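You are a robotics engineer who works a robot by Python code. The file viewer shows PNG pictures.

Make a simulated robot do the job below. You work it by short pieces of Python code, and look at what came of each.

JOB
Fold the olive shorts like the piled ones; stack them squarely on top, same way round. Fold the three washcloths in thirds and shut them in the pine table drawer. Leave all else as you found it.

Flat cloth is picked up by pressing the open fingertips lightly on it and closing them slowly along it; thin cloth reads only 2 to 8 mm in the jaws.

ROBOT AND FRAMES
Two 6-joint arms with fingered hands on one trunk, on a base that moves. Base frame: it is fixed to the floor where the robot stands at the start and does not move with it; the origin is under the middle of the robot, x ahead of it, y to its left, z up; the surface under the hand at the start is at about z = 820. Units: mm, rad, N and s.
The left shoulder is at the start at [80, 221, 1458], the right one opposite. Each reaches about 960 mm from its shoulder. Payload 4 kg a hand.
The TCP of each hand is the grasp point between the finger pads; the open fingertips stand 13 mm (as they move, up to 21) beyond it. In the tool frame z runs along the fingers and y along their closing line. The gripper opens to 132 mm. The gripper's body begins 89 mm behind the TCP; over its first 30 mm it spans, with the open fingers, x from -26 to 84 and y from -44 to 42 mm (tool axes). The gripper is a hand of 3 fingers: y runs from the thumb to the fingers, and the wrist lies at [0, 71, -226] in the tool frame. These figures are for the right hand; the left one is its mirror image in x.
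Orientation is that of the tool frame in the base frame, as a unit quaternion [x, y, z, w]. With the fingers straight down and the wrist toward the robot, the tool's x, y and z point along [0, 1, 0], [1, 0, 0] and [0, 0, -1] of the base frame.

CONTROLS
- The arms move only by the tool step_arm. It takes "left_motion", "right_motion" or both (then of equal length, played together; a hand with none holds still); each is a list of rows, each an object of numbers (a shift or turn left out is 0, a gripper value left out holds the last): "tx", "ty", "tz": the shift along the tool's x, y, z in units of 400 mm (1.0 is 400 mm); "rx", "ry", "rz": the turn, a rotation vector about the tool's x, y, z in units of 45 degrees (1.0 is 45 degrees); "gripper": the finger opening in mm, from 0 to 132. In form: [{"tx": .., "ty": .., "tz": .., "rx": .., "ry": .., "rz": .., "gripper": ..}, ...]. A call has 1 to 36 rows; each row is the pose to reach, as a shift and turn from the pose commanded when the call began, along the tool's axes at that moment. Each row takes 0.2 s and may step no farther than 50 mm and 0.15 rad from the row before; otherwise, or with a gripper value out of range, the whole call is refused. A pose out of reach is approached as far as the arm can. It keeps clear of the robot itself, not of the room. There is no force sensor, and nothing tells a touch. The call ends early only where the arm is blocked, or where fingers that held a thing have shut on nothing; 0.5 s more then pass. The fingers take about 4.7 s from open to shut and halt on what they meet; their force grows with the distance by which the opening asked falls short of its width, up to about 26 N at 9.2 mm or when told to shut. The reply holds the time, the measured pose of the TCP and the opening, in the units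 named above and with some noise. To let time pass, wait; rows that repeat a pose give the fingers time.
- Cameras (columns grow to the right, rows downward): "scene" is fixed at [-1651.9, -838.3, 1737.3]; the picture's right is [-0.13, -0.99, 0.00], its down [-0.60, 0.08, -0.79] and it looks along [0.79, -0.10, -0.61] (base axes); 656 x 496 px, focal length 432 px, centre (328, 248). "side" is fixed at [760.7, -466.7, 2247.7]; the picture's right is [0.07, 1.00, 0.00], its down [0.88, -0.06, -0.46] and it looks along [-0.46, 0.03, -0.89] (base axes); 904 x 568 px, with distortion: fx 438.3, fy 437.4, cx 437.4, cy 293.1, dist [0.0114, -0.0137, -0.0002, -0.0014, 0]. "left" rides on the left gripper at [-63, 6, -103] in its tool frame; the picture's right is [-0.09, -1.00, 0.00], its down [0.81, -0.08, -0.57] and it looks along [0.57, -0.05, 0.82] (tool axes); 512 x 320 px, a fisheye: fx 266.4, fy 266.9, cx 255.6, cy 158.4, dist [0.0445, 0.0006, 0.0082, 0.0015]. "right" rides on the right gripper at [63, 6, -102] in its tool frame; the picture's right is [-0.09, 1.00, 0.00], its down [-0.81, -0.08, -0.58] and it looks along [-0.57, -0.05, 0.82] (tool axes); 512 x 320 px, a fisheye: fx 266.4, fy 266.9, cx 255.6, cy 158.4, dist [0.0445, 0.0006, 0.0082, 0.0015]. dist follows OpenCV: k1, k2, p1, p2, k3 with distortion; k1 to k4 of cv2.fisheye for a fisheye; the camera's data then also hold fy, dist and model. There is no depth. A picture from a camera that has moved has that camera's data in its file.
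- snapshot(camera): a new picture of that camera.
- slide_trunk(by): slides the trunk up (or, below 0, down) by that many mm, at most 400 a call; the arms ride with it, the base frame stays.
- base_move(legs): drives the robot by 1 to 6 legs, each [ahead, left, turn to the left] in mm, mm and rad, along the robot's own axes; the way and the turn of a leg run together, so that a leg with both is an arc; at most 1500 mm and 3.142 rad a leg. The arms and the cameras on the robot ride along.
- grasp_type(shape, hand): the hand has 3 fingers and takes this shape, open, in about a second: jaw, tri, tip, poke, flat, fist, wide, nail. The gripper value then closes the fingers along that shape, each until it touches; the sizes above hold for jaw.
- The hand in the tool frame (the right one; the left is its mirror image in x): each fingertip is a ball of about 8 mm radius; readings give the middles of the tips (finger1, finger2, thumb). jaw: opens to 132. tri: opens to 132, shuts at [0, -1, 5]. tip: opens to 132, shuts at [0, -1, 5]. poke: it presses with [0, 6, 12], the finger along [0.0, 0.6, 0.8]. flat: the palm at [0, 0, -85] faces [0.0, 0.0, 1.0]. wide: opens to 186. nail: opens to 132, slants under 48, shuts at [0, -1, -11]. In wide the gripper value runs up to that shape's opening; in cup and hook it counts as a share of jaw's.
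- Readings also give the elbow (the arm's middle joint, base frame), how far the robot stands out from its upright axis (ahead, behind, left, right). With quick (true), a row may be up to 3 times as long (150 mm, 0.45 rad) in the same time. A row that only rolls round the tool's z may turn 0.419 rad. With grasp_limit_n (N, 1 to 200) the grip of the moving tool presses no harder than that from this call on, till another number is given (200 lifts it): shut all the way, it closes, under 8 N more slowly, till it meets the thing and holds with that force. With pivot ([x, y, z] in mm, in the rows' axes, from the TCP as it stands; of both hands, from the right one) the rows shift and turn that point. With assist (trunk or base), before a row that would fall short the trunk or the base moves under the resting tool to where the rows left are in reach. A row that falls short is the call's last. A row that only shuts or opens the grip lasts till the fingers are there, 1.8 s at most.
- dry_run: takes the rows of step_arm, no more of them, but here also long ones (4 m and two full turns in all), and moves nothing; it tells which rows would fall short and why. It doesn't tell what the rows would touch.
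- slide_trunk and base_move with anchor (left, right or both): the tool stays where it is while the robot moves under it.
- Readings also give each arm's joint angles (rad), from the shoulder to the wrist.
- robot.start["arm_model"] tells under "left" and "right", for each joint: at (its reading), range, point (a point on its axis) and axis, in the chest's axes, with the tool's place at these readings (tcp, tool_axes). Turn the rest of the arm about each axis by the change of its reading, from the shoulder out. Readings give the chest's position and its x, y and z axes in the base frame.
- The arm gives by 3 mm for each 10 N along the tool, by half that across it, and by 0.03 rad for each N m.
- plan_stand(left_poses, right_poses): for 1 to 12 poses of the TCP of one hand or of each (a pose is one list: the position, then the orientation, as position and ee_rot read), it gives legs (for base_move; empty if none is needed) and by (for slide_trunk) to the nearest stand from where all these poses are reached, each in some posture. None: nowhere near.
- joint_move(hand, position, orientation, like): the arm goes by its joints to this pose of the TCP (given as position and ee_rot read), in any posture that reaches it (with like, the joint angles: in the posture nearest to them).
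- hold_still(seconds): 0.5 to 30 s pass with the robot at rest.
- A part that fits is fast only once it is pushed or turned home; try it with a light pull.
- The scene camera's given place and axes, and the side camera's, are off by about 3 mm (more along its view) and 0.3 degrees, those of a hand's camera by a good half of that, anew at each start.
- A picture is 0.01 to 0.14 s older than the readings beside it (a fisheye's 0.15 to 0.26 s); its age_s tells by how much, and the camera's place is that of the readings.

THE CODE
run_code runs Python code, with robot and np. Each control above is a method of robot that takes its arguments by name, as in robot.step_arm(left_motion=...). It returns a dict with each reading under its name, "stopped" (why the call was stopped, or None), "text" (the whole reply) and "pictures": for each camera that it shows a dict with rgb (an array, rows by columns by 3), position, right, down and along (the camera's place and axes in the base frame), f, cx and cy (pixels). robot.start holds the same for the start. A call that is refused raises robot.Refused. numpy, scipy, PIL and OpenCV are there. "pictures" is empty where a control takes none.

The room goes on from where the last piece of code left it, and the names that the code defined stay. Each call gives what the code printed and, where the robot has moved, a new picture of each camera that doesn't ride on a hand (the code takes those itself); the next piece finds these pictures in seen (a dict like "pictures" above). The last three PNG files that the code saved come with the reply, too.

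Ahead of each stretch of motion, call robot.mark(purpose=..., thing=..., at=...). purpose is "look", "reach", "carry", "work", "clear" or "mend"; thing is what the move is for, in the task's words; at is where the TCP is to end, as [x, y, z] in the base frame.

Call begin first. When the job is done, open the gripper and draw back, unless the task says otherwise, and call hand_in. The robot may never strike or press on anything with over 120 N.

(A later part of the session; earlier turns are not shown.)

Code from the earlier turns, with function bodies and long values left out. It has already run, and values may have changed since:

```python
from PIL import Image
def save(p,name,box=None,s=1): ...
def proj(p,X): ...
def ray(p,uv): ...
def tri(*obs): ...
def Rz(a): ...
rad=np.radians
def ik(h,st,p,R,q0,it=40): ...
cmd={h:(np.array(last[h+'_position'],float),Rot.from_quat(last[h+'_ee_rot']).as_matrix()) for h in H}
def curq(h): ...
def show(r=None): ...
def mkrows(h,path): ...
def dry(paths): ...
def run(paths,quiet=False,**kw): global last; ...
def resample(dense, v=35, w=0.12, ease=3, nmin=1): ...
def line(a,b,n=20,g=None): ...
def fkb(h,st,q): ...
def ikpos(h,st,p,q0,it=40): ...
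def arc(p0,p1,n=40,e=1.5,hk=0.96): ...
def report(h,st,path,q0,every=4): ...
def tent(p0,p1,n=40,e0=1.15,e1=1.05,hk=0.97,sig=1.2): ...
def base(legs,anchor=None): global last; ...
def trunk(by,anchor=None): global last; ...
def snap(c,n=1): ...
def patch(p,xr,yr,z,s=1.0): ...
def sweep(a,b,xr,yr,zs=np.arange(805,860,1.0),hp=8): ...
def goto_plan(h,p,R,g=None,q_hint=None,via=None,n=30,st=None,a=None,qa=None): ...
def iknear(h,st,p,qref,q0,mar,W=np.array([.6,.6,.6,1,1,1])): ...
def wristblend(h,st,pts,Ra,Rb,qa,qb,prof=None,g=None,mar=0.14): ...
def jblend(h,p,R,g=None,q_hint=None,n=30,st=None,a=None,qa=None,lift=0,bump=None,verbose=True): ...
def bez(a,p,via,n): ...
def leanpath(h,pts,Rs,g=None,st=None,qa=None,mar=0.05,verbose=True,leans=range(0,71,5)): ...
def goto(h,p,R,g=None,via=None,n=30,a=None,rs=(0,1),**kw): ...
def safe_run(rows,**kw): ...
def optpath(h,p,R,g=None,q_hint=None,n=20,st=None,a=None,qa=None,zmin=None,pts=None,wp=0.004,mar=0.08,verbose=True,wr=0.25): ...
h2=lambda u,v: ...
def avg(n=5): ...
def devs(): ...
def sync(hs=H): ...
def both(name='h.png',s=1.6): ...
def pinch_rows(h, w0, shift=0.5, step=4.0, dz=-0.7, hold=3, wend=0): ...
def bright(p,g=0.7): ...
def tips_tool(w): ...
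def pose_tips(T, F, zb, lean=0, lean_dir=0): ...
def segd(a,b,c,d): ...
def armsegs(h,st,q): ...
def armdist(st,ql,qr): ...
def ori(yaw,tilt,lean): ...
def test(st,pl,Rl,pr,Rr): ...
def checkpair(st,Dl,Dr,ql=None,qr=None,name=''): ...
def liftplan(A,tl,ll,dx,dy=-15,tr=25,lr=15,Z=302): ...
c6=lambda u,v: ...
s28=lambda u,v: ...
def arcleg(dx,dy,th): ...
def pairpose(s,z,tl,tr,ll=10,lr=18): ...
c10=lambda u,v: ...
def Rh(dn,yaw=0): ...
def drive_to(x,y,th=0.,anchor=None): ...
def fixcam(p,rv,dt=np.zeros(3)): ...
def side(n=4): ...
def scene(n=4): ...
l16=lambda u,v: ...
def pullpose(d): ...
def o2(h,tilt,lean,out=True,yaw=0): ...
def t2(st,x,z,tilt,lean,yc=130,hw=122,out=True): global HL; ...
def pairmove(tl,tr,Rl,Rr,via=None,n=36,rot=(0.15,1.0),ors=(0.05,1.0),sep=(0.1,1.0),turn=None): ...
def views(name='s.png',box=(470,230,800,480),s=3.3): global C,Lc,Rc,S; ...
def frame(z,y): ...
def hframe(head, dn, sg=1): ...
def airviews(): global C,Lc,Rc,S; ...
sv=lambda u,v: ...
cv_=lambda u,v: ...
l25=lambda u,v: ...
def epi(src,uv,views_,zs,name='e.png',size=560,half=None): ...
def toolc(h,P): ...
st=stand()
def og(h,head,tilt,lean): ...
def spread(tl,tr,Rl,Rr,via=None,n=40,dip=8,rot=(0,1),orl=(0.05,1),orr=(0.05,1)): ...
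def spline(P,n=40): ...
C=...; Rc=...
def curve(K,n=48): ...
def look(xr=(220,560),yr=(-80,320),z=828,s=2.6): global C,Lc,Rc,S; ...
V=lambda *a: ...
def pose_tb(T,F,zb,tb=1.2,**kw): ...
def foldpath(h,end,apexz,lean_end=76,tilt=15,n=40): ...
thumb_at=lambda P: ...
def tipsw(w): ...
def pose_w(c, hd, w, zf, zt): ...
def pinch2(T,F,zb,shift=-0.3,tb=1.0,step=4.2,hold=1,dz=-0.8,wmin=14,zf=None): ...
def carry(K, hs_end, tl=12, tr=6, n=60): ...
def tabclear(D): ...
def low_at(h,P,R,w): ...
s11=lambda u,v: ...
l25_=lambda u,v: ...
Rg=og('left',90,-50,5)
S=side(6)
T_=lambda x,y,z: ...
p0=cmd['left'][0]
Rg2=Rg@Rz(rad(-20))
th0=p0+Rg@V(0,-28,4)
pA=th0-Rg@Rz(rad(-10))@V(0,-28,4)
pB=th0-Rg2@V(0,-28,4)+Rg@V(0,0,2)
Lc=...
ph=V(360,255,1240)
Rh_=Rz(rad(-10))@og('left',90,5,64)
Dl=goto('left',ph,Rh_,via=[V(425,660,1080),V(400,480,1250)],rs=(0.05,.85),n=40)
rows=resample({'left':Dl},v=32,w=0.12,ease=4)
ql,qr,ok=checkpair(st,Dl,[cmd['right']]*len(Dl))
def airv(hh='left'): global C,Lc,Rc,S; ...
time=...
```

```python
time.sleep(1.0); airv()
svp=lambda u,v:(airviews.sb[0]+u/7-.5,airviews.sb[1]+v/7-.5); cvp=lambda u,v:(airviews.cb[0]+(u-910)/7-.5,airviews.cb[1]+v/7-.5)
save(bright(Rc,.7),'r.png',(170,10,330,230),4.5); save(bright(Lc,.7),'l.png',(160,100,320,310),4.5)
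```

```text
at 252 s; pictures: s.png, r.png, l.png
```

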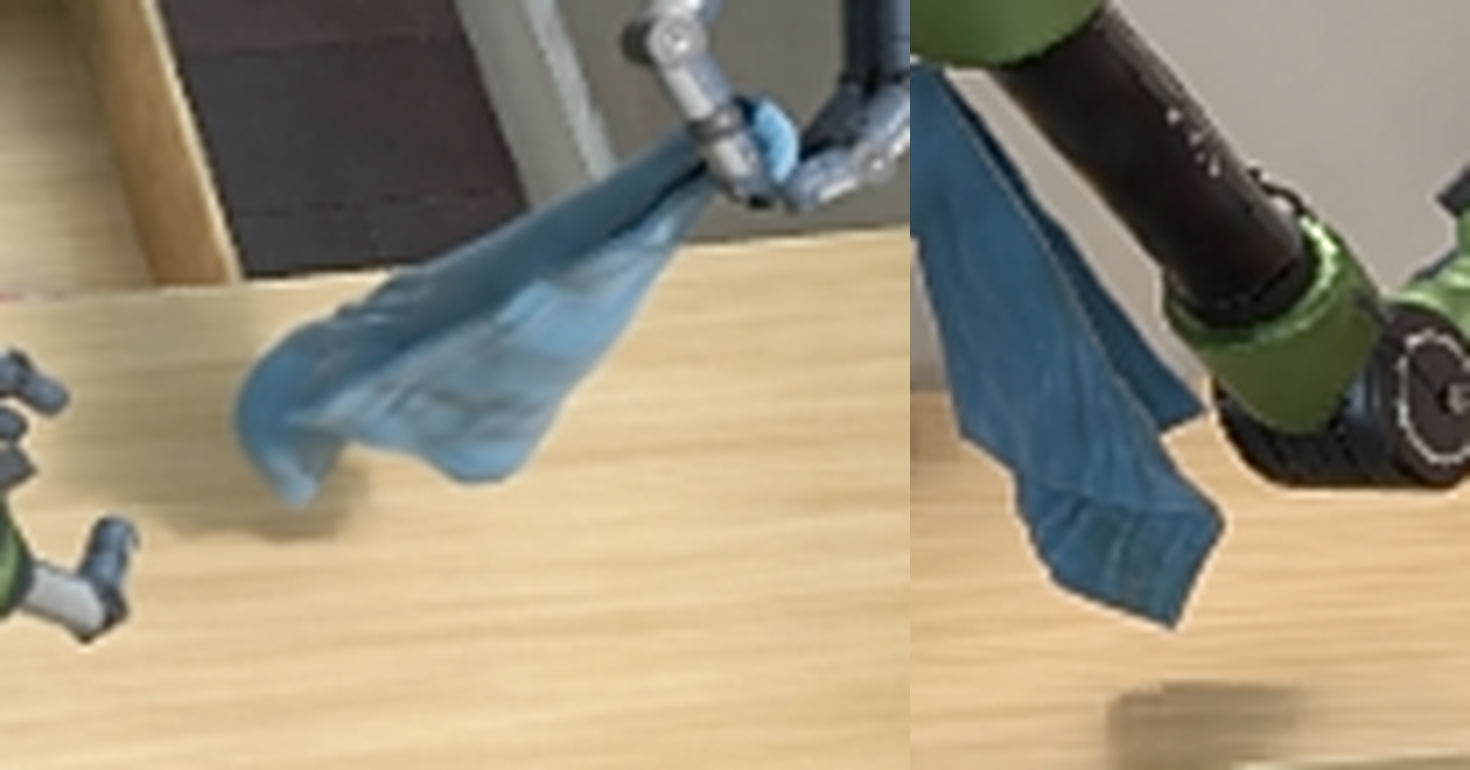

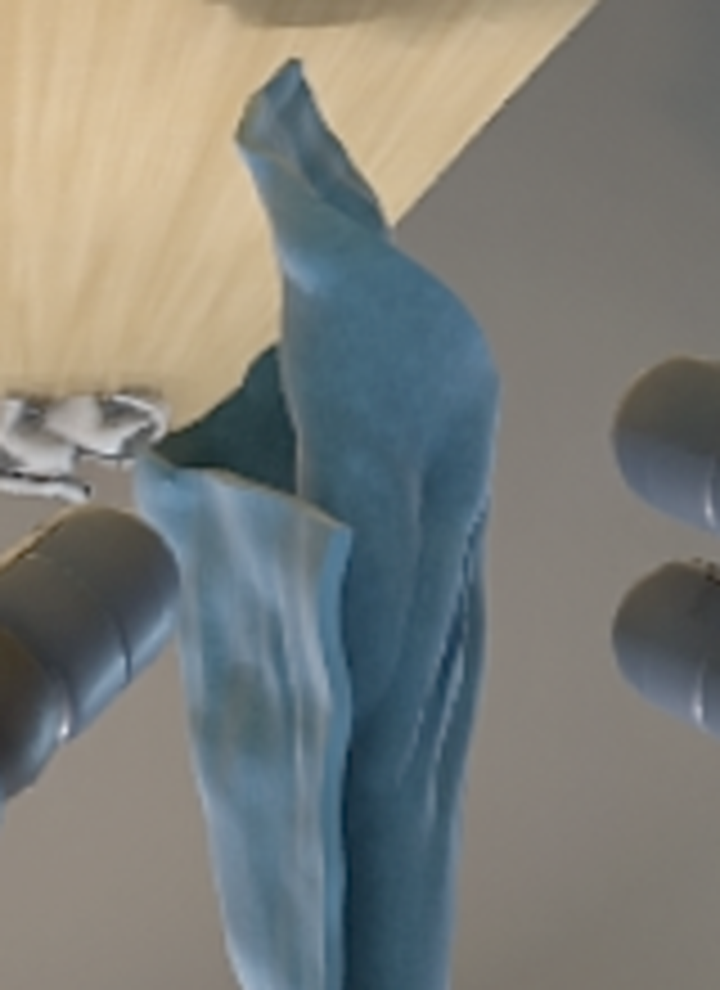

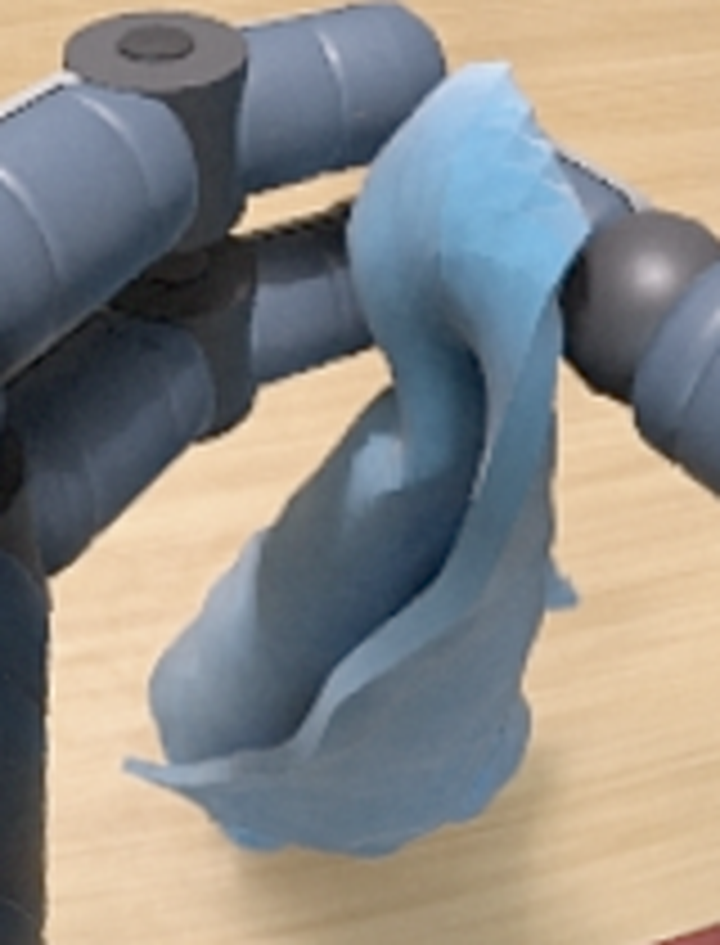

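```python
rp=lambda u,v:(170+u/4.5-.5,10+v/4.5-.5); lp=lambda u,v:(160+u/4.5-.5,100+v/4.5-.5)
X,e=tri((Rc,rp(349,528)),(C,cvp(1210,410)),(Lc,lp(578,601))); print('corner',X,e,(proj(S,X)[0]-np.array(airviews.sb)+.5)*7)
print('corner2',tri((Rc,rp(349,528)),(Lc,lp(578,601))))
print('fold',tri((Rc,rp(140,455)),(S,svp(490,480))))
print('palm corner',tri((C,cvp(963,432)),(Lc,lp(124,765))))
print('low',tri((Rc,rp(295,60)),(C,cvp(1172,628))))
for uv in [(215,468),(280,493)]:
    d=ray(Rc,rp(*uv)); print(uv,[(s,(Rc['position']+d*s).round().tolist(),((proj(S,Rc['position']+d*s)[0]-np.array(airviews.sb)+.5)*7).round().tolist()) for s in (250,270,290,310)])
for uv in [(345,700),(338,950)]:
    d=ray(Rc,rp(*uv)); print(uv,[(s,(Rc['position']+d*s).round().tolist(),((proj(C,Rc['position']+d*s)[0]-np.array(airviews.cb)+.5)*7+[910,0]).round().tolist()) for s in (250,270,290)])
save(bright(S,.7),'s.png',(airviews.sb[0]+28,airviews.sb[1]+25,airviews.sb[0]+98,airviews.sb[1]+80),14)
```

```text
corner [ 357.95  181.51 1002.62] [3.800510364842567, 3.4231048045649253, 2.0041937606138536] [275.45 411.55]
corner2 (array([357.29, 181.92, 999.94]), [2.133504512649394, 2.133504512649459])
fold (array([381.8 , 286.16, 963.73]), [1.3195795390979248, 1.3195795390979699])
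palm corner (array([ 335.58,  317.69, 1007.94]), [0.6301795829181711, 0.630179582918159])
low (array([340.88, 248.2 , 865.69]), [3.006004852981795, 3.0060048529817154])
(215, 468) [(250, [376.0, 203.0, 983.0], [319.0, 463.0]), (270, [372.0, 223.0, 980.0], [357.0, 454.0]), (290, [369.0, 242.0, 976.0], [394.0, 446.0]), (310, [365.0, 261.0, 973.0], [431.0, 437.0])]
(280, 493) [(250, [363.0, 201.0, 989.0], [312.0, 431.0]), (270, [358.0, 221.0, 986.0], [349.0, 419.0]), (290, [354.0, 240.0, 983.0], [385.0, 408.0]), (310, [349.0, 259.0, 980.0], [422.0, 396.0])]
(345, 700) [(250, [353.0, 201.0, 1033.0], [1153.0, 374.0]), (270, [347.0, 221.0, 1034.0], [1117.0, 378.0]), (290, [341.0, 240.0, 1034.0], [1080.0, 382.0])]
(338, 950) [(250, [360.0, 197.0, 1084.0], [1132.0, 289.0]), (270, [354.0, 216.0, 1089.0], [1093.0, 286.0]), (290, [349.0, 234.0, 1093.0], [1054.0, 283.0])]
at 252 s; pictures: s.png
```

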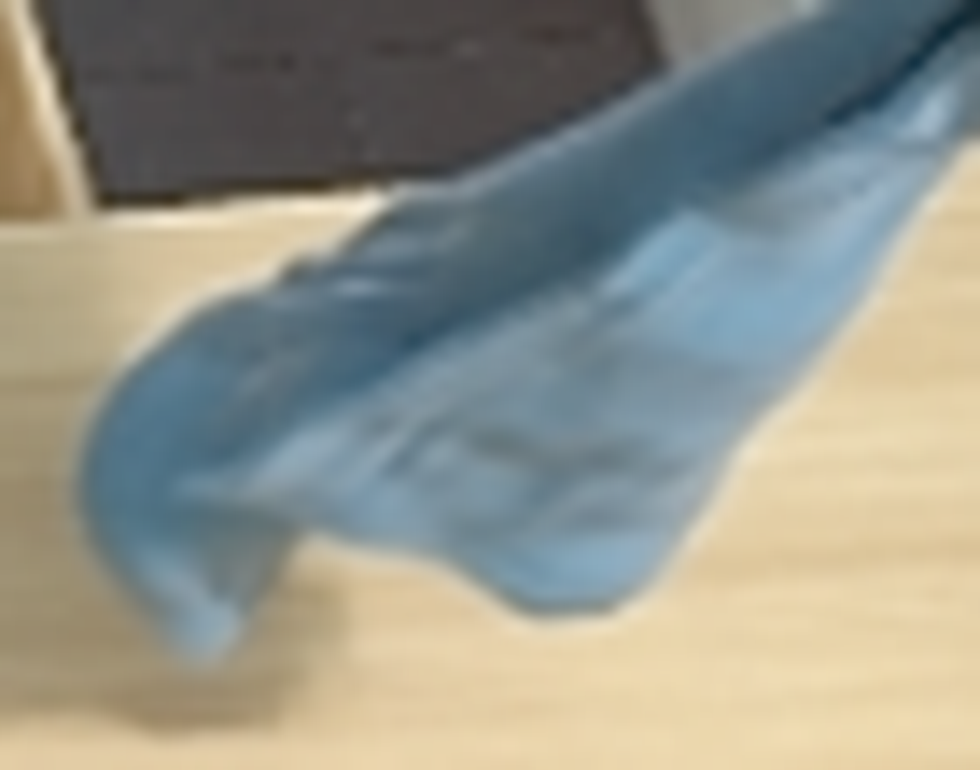

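```python
best=None
for hd_,dn_ in ((112,35),(105,40),(100,40),(100,45),(95,45),(90,50)):
    R=hframe(hd_,dn_,1); q,e=ik('right',st,V(362,201,1014),R,curq('right'),it=100); print(hd_,dn_,q,round(e,3),round(armdist(st,curq('left'),q)))
```

```text
112 35 [-0.05  0.24  1.55  1.   -1.27  3.  ] 0.14 218
105 40 [-0.08  0.18  1.68  0.84 -1.2   3.  ] 0.266 211
100 40 [-0.09  0.15  1.73  0.78 -1.15  3.  ] 0.349 212
100 45 [-0.12  0.15  1.76  0.68 -1.17  3.  ] 0.378 201
95 45 [-0.13  0.13  1.81  0.61 -1.13  3.  ] 0.473 201
90 50 [-0.18  0.12  1.87  0.42 -1.14  3.  ] 0.606 187
at 252 s; pictures: none, as the robot has not moved
```

```python
nrm=V(-0.985,0.17,0); res=[]
for hd_ in (70,80,90,100,110,120):
    for dn_ in (15,25,35,45,55):
        for rl in (0,10,20,30,40,-10,-20,-30,-40):
            R=hframe(hd_,dn_,1)@Rz(rad(rl)); q,e=ik('right',st,V(362,201,1014),R,curq('right'),it=40)
            if e<2e-3 and q[5]<2.93: res.append((round(np.degrees(np.arccos(R[:,1]@nrm))),hd_,dn_,rl,q.round(2).tolist()))
res.sort(); 
for r in res[:12]: print(r)
```

```text
(20, 70, 15, -20, [-0.1, -0.15, 1.72, 1.58, -0.48, 2.7])
(20, 80, 15, -20, [-0.03, -0.06, 1.63, 1.58, -0.72, 2.71])
(24, 90, 15, -20, [0.01, 0.04, 1.52, 1.59, -0.93, 2.7])
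(24, 100, 15, -10, [0.02, 0.14, 1.44, 1.46, -1.08, 2.9])
(26, 90, 25, -20, [-0.02, 0.04, 1.64, 1.33, -0.93, 2.84])
(27, 70, 25, -30, [-0.11, -0.13, 1.79, 1.35, -0.54, 2.71])
(29, 70, 15, -30, [-0.09, -0.13, 1.68, 1.82, -0.56, 2.35])
(30, 80, 15, -30, [-0.02, -0.04, 1.59, 1.75, -0.79, 2.43])
(30, 80, 25, -30, [-0.04, -0.05, 1.7, 1.43, -0.78, 2.64])
(30, 80, 35, -30, [-0.08, -0.03, 1.8, 1.11, -0.81, 2.84])
(31, 100, 15, -20, [0.03, 0.16, 1.38, 1.6, -1.13, 2.67])
(33, 100, 25, -20, [0.0, 0.14, 1.51, 1.39, -1.12, 2.76])
at 252 s; pictures: none, as the robot has not moved
```

```python
Rr=hframe(92,21,1)@Rz(rad(-19)); pr=V(361.5,202,1015)
Dr=goto('right',pr,Rr,g=30.,via=[V(378,110,1021),pr-V(-2,55,-6)],rs=(0,.6))
ql,qr,ok=checkpair(st,[cmd['left']]*len(Dr),Dr)
rows=resample({'right':Dr},v=17,w=0.1); print(len(rows['right']))
if ok:
    robot.mark(purpose='reach',thing='blue washcloth',at=pr.tolist())
    if safe_run(rows): airv()
```

```text
right lean 5 err 0.001 q [-0.    0.06  1.58  1.42 -0.96  2.8 ] margins [1.66 1.21 0.99 1.36 0.6  0.05] OK
 errL 0.000 errR 0.001 marL [1.71 1.18 0.11 2.05 0.57 1.58] marR [1.66 1.21 0.99 1.36 0.53 0.01] dist 229
11
t 254.8 stopped: None stand [-184.4  203.    -0.  1463.2]
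  left [ 359.7  256.8 1239.8] dev [-0.3  1.8 -0.2] ang 0.004 w 10.1 q [-0.15  0.03  2.45  0.82 -1.44  1.41] tips [[-12.2, 7.7, 1.4], [12.5, 5.9, 1.9], [1.0, -5.6, 0.5]]
  right [ 361.2  202.2 1014.7] dev [-0.3  0.2 -0.3] ang 0.005 w 30.5 q [ 0.    0.07  1.57  1.43 -0.96  2.79] tips [[11.8, 23.3, 5.3], [-11.8, 22.8, 5.2], [-0.2, -23.6, 3.7]]
at 255 s; pictures: scene, side, s.png, l.png, r.png
```

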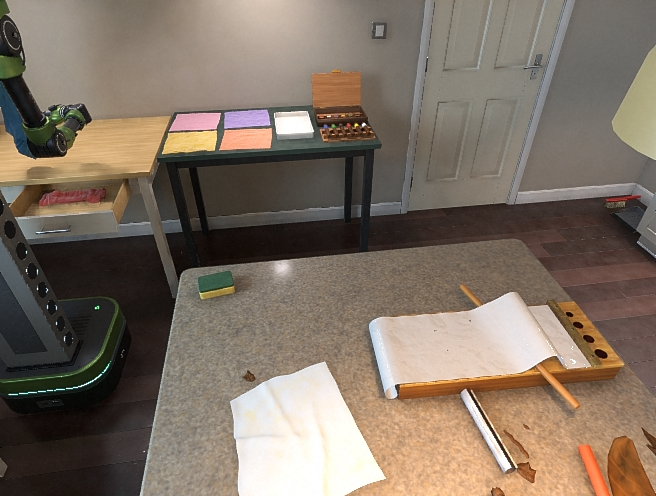

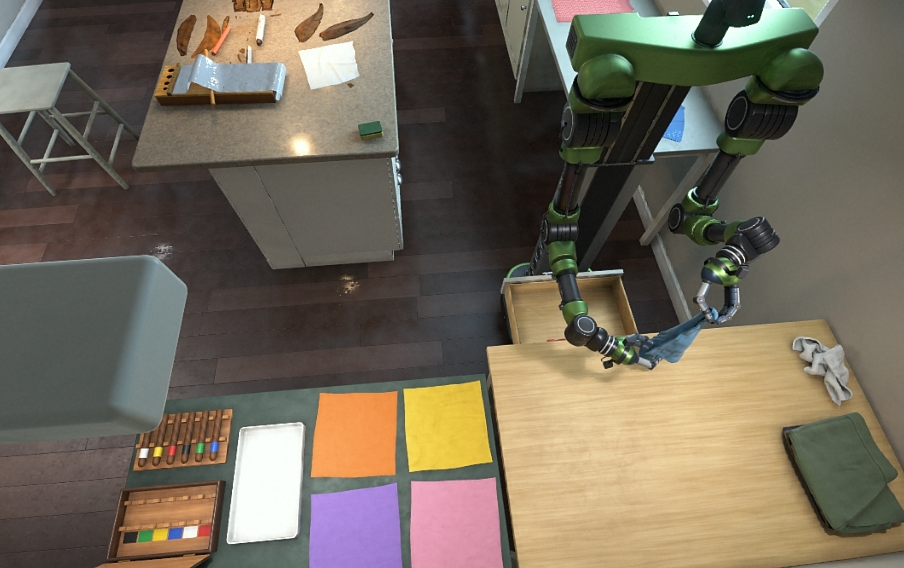

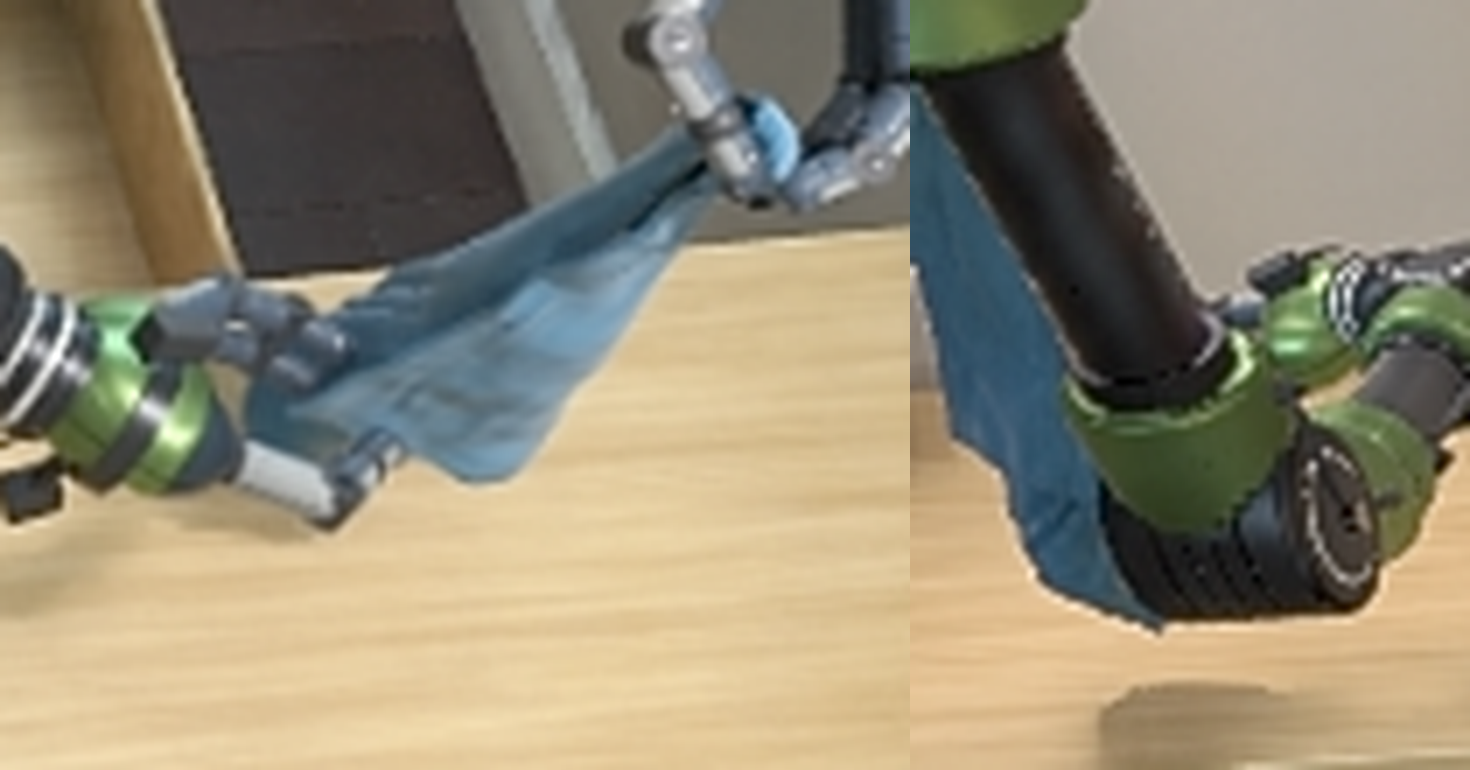

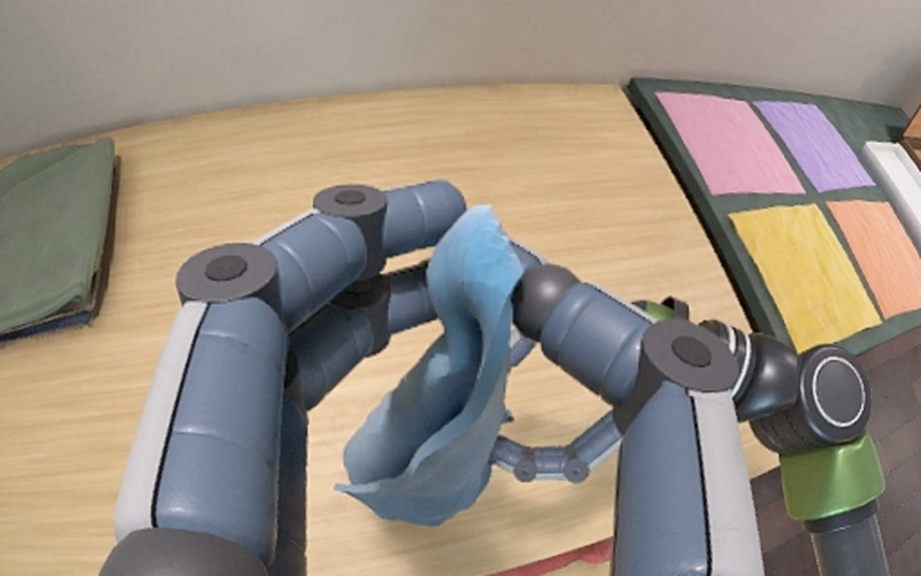

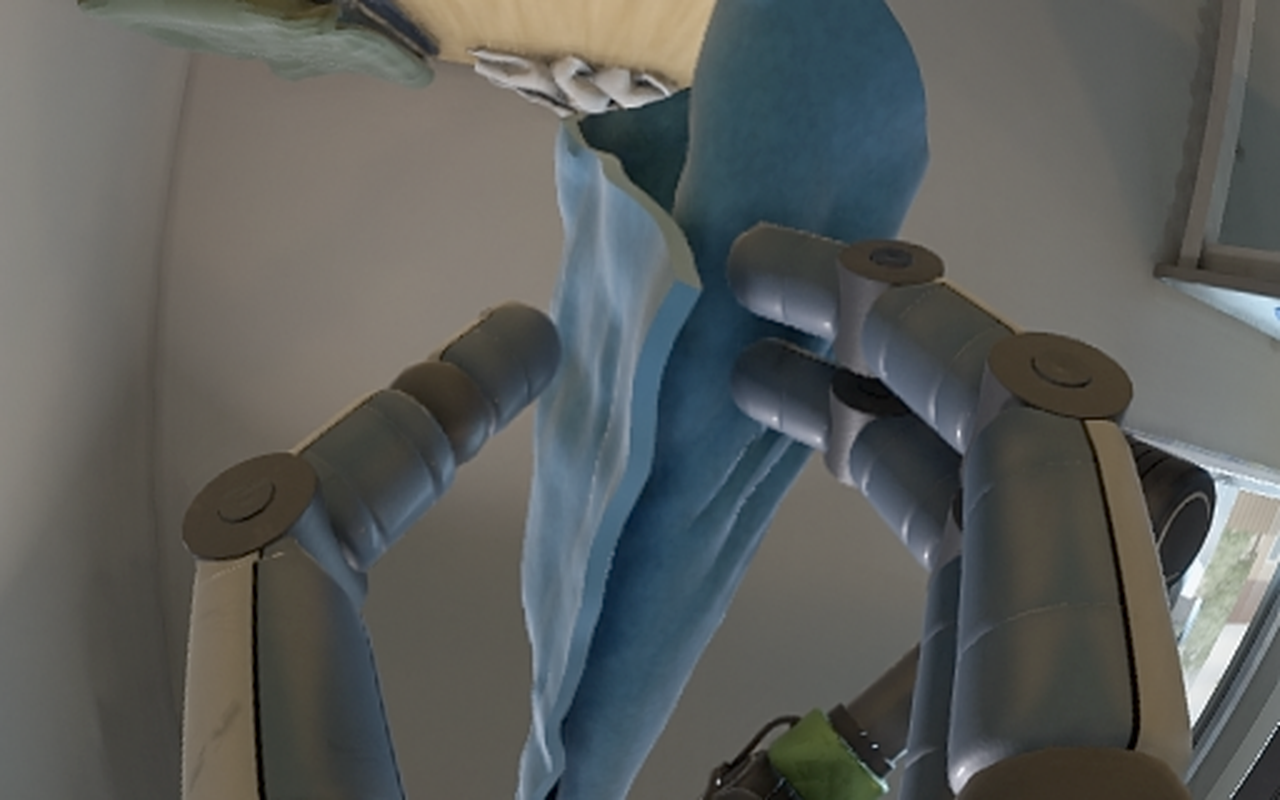

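```python
p,R=cmd['right']
rows=[(p+R[:,1]*0.5*i,R,float(w)) for i,w in enumerate((25,20,15,10,5))]+[(p+R[:,1]*2,R,0.)]*3
safe_run({'right':rows}); Rc=snap('right',3); save(bright(Rc,.7),'r0.png',None,2)
sep=np.linalg.norm(cmd['left'][0]-cmd['right'][0]); print(sep)
yc=120; hs=113
tl=[505,yc+hs,1112]; tr=[505,yc-hs,1112]
D=spread(tl,tr,og('left',122,28,45),og('right',138,18,40),via=[410,190,1140],dip=6)
ql,qr,ok=checkpair(st,D['left'],D['right']); print(ql,qr)
```

```text
t 258.4 stopped: None stand [-184.4  203.    -0.  1463.2]
  left [ 359.7  256.9 1239.7] dev [-0.3  1.9 -0.3] ang 0.004 w 10.1 q [-0.15  0.03  2.45  0.82 -1.44  1.41] tips [[-12.2, 7.7, 1.4], [12.5, 5.9, 1.9], [1.0, -5.6, 0.5]]
  right [ 359.4  202.5 1014.5] dev [-0.22  0.8   0.11] ang 0.005 w 10.6 q [ 0.    0.07  1.57  1.43 -0.96  2.79] tips [[12.4, 8.7, 2.6], [-12.1, 9.1, 3.4], [-0.5, -6.8, -0.9]]
231.8186137419362
 errL 0.000 errR 0.000 marL [1.71 1.18 0.11 1.63 0.57 1.34] marR [1.67 1.2  0.74 1.44 0.89 0.19] dist 217
[-0.06  0.25  1.72  1.23 -1.02  1.65] [ 0.2   0.24  1.81  1.08 -1.09  1.97]
at 259 s; pictures: scene, side, r0.png
```

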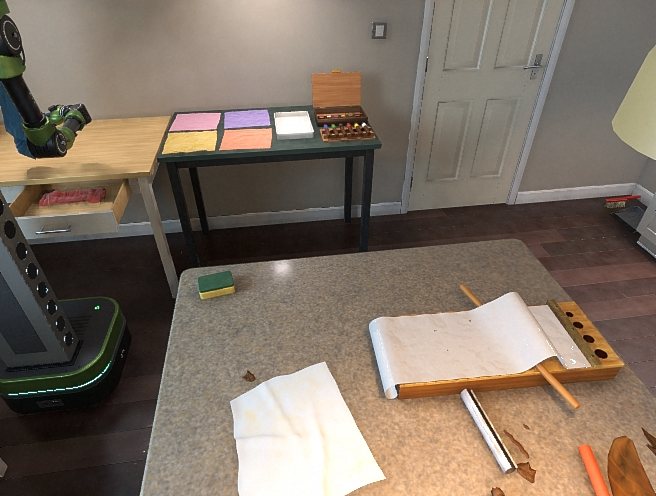

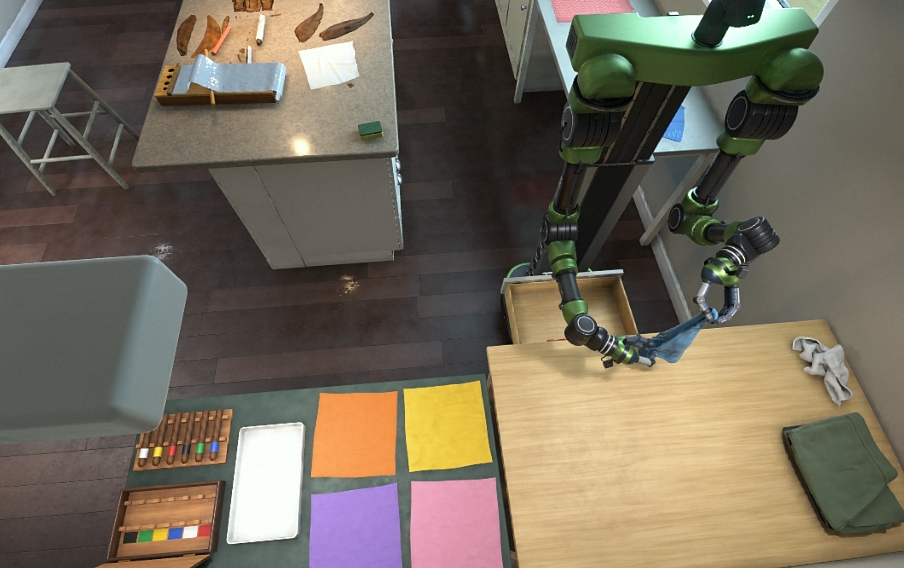

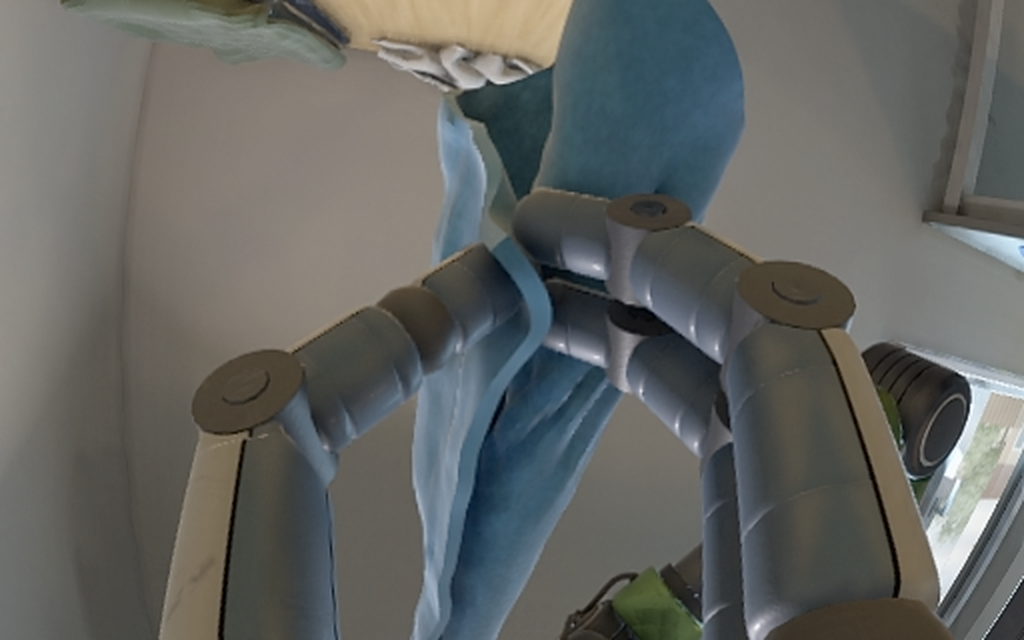

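```python
rows=resample(D,v=26,w=0.10,ease=4); print(len(rows['left']))
robot.mark(purpose='carry',thing='blue washcloth',at=tl)
if ok and safe_run(rows):
    time.sleep(1.0); S=side(4); C=scene(4); Lc=snap('left',2); Rc=snap('right',2)
    a=Image.fromarray(bright(S,.8)['rgb']).crop((570,355,730,450)).resize((960,570),Image.LANCZOS); b=Image.fromarray(bright(C,.8)['rgb']).crop((20,70,115,165)).resize((570,570),Image.LANCZOS)
    Image.fromarray(np.hstack([a,b])).save('s.png'); save(bright(Lc,.75),'l.png',None,2); save(bright(Rc,.75),'r.png',None,2)
```

```text
17
t 262.5 stopped: None stand [-184.4  203.    -0.  1463.2]
  left [ 505.1  234.3 1111.6] dev [ 0.1  1.3 -0.4] ang 0.003 w 9.8 q [-0.06  0.26  1.71  1.24 -1.02  1.64] tips [[-12.0, 6.0, 2.0], [12.5, 5.9, 1.9], [1.0, -5.6, 0.5]]
  right [ 504.6    7.6 1112. ] dev [-0.4  0.6  0. ] ang 0.005 w 9.8 q [ 0.2   0.24  1.81  1.09 -1.08  1.96] tips [[11.9, 6.5, 1.8], [-12.5, 7.5, 3.3], [-0.3, -6.2, 0.0]]
at 264 s; pictures: scene, side, s.png, l.png, r.png
```

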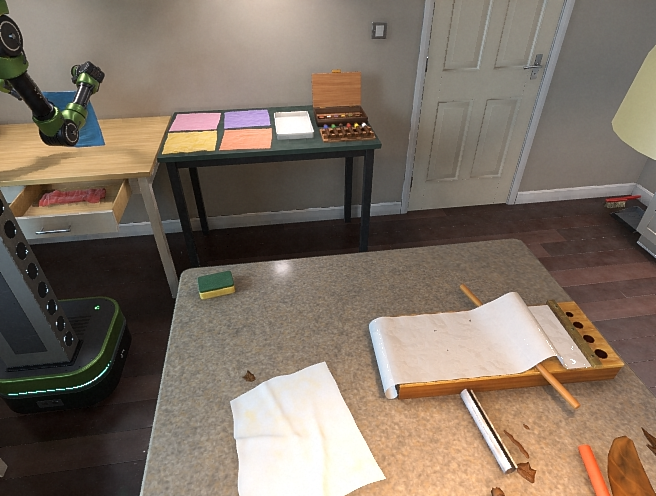

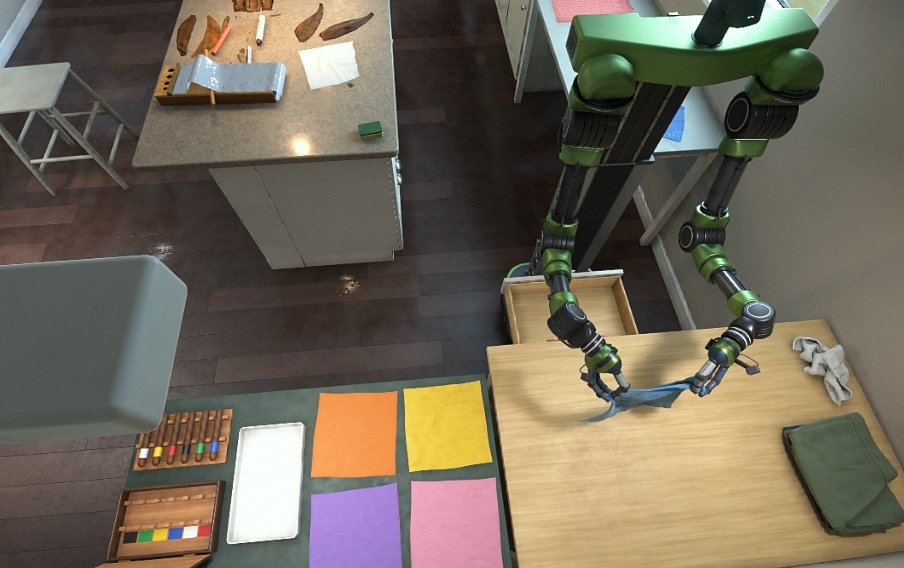

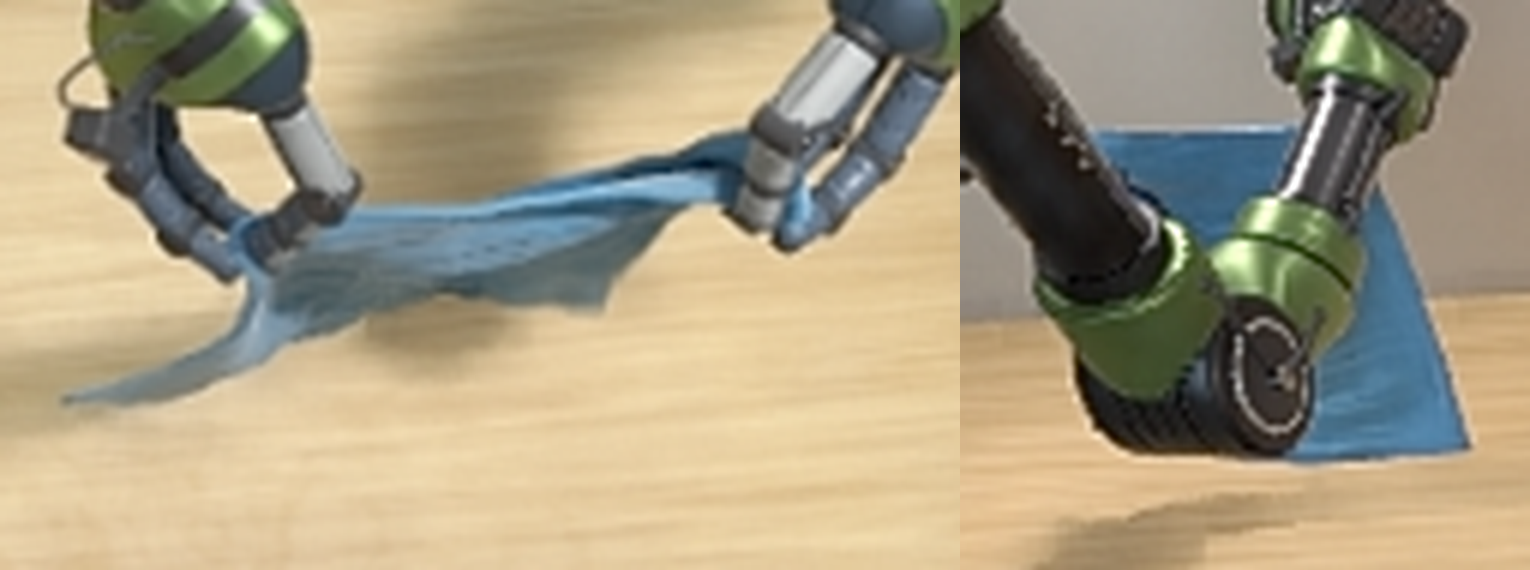

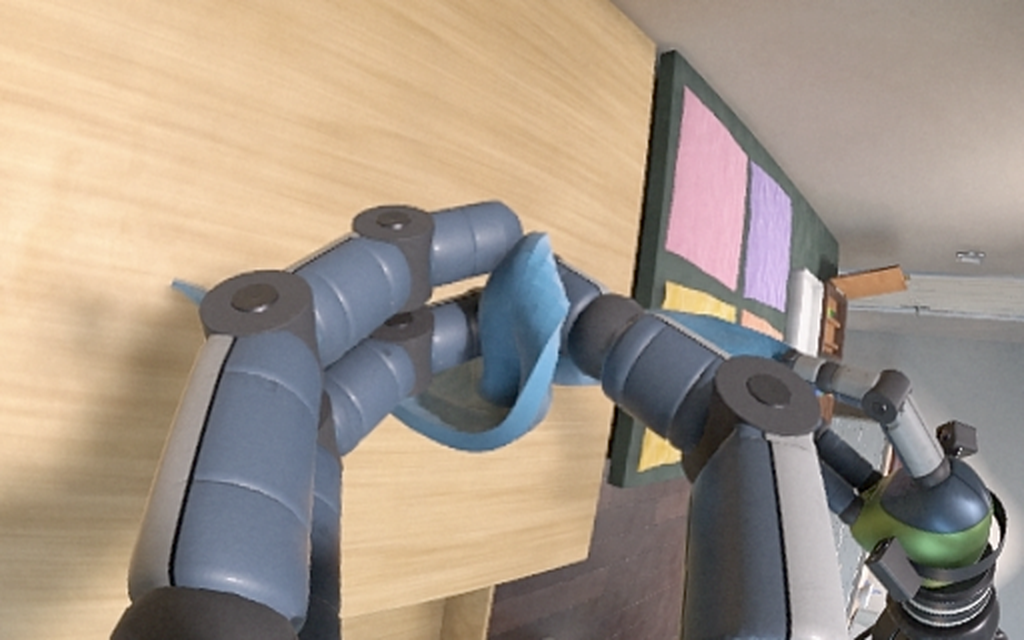

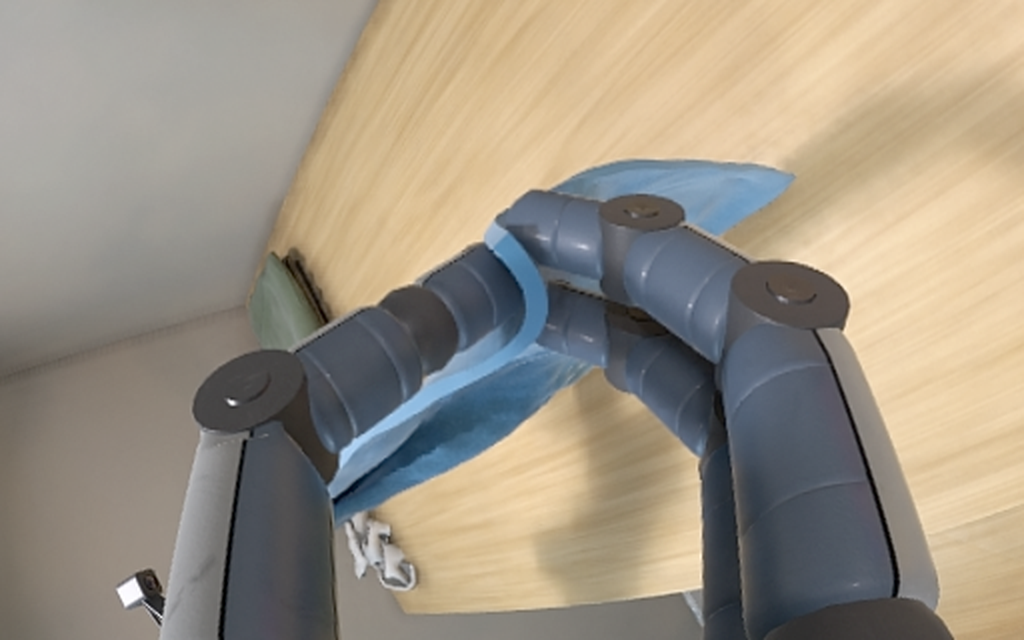

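```python
cR,e1=tri((S,(570+62/6-.5,355+404/6-.5)),(Rc,(795/2-.25,178/2-.25)),(C,(20+510/6-.5,70+447/6-.5))); cL,e2=tri((S,(570+604/6-.5,355+308/6-.5)),(Lc,(172/2-.25,283/2-.25))); print(cR,e1,cL,e2)
def laypath(P,heads,tilts,leans,dz):
    D={}
    for h,sg in (('left',1),('right',-1)):
        n=len(P)-1; D[h]=[]
        for i,(x,z) in enumerate(P):
            s=i/n; f=lambda a:a[h][0]+(a[h][1]-a[h][0])*s
            D[h].append((V(x,yc+sg*hs,z+dz[h]*min(1,s*4)),og(h,f(heads),f(tilts),f(leans)),None))
        D[h][0]=(cmd[h][0],cmd[h][1],None)
    return D
P=spline([(505,1112),(491,1094),(466,1076),(432,1051),(386,1007),(335,953)])
D=laypath(P,{'left':(122,130),'right':(138,139)},{'left':(28,26),'right':(18,16)},{'left':(45,25),'right':(40,19)},{'left':0,'right':0})
ql,qr,ok=checkpair(st,D['left'],D['right'])
if ok and 830<cR[2]<865 and 830<cL[2]<875:
    robot.mark(purpose='work',thing='blue washcloth',at=[335,yc+hs,953])
    if safe_run(resample(D,v=22,w=0.10)): look(z=824)
```

```text
[514.75   0.04 846.59] [3.3336936798869163, 4.518718382143324, 4.623286820376694] [497.2  274.12 888.58] [1.1680129916243565, 1.168012991624407]
 errL 0.000 errR 0.000 marL [1.74 0.99 0.68 1.63 0.99 1.09] marR [1.62 1.02 0.61 1.78 0.82 0.95] dist 226
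at 264 s; pictures: none, as the robot has not moved
```

```python
P=spline([(505,1112),(491,1094),(466,1076),(432,1051),(386,1007),(335,953)])
D=laypath(P,{'left':(122,130),'right':(138,139)},{'left':(28,26),'right':(18,16)},{'left':(45,25),'right':(40,19)},{'left':-22,'right':0})
ql,qr,ok=checkpair(st,D['left'],D['right'])
if ok:
    robot.mark(purpose='work',thing='blue washcloth',at=[335,yc+hs,931])
    if safe_run(resample(D,v=22,w=0.10)): look(z=824)
```

```text
errL 0.000 errR 0.000 marL [1.74 0.99 0.74 1.63 0.99 1.16] marR [1.62 1.02 0.61 1.78 0.82 0.95] dist 226
t 267.7 stopped: None stand [-184.3  203.    -0.  1463.2]
  left [335.  234.4 930.3] dev [-0.   1.4 -0.7] ang 0.003 w 9.8 q [-0.13 -0.15  1.79  1.17 -0.87  1.82] tips [[-12.0, 6.0, 2.0], [12.2, 6.3, 2.8], [1.0, -5.6, 0.5]]
  right [334.8   7.6 952.4] dev [-0.2  0.6 -0.6] ang 0.005 w 9.5 q [ 0.24 -0.12  1.93  0.96 -1.18  2.05] tips [[11.9, 6.5, 1.8], [-12.5, 7.5, 3.3], [-0.3, -6.2, 0.0]]
at 268 s; pictures: scene, side, o.png, l.png, r.png
```

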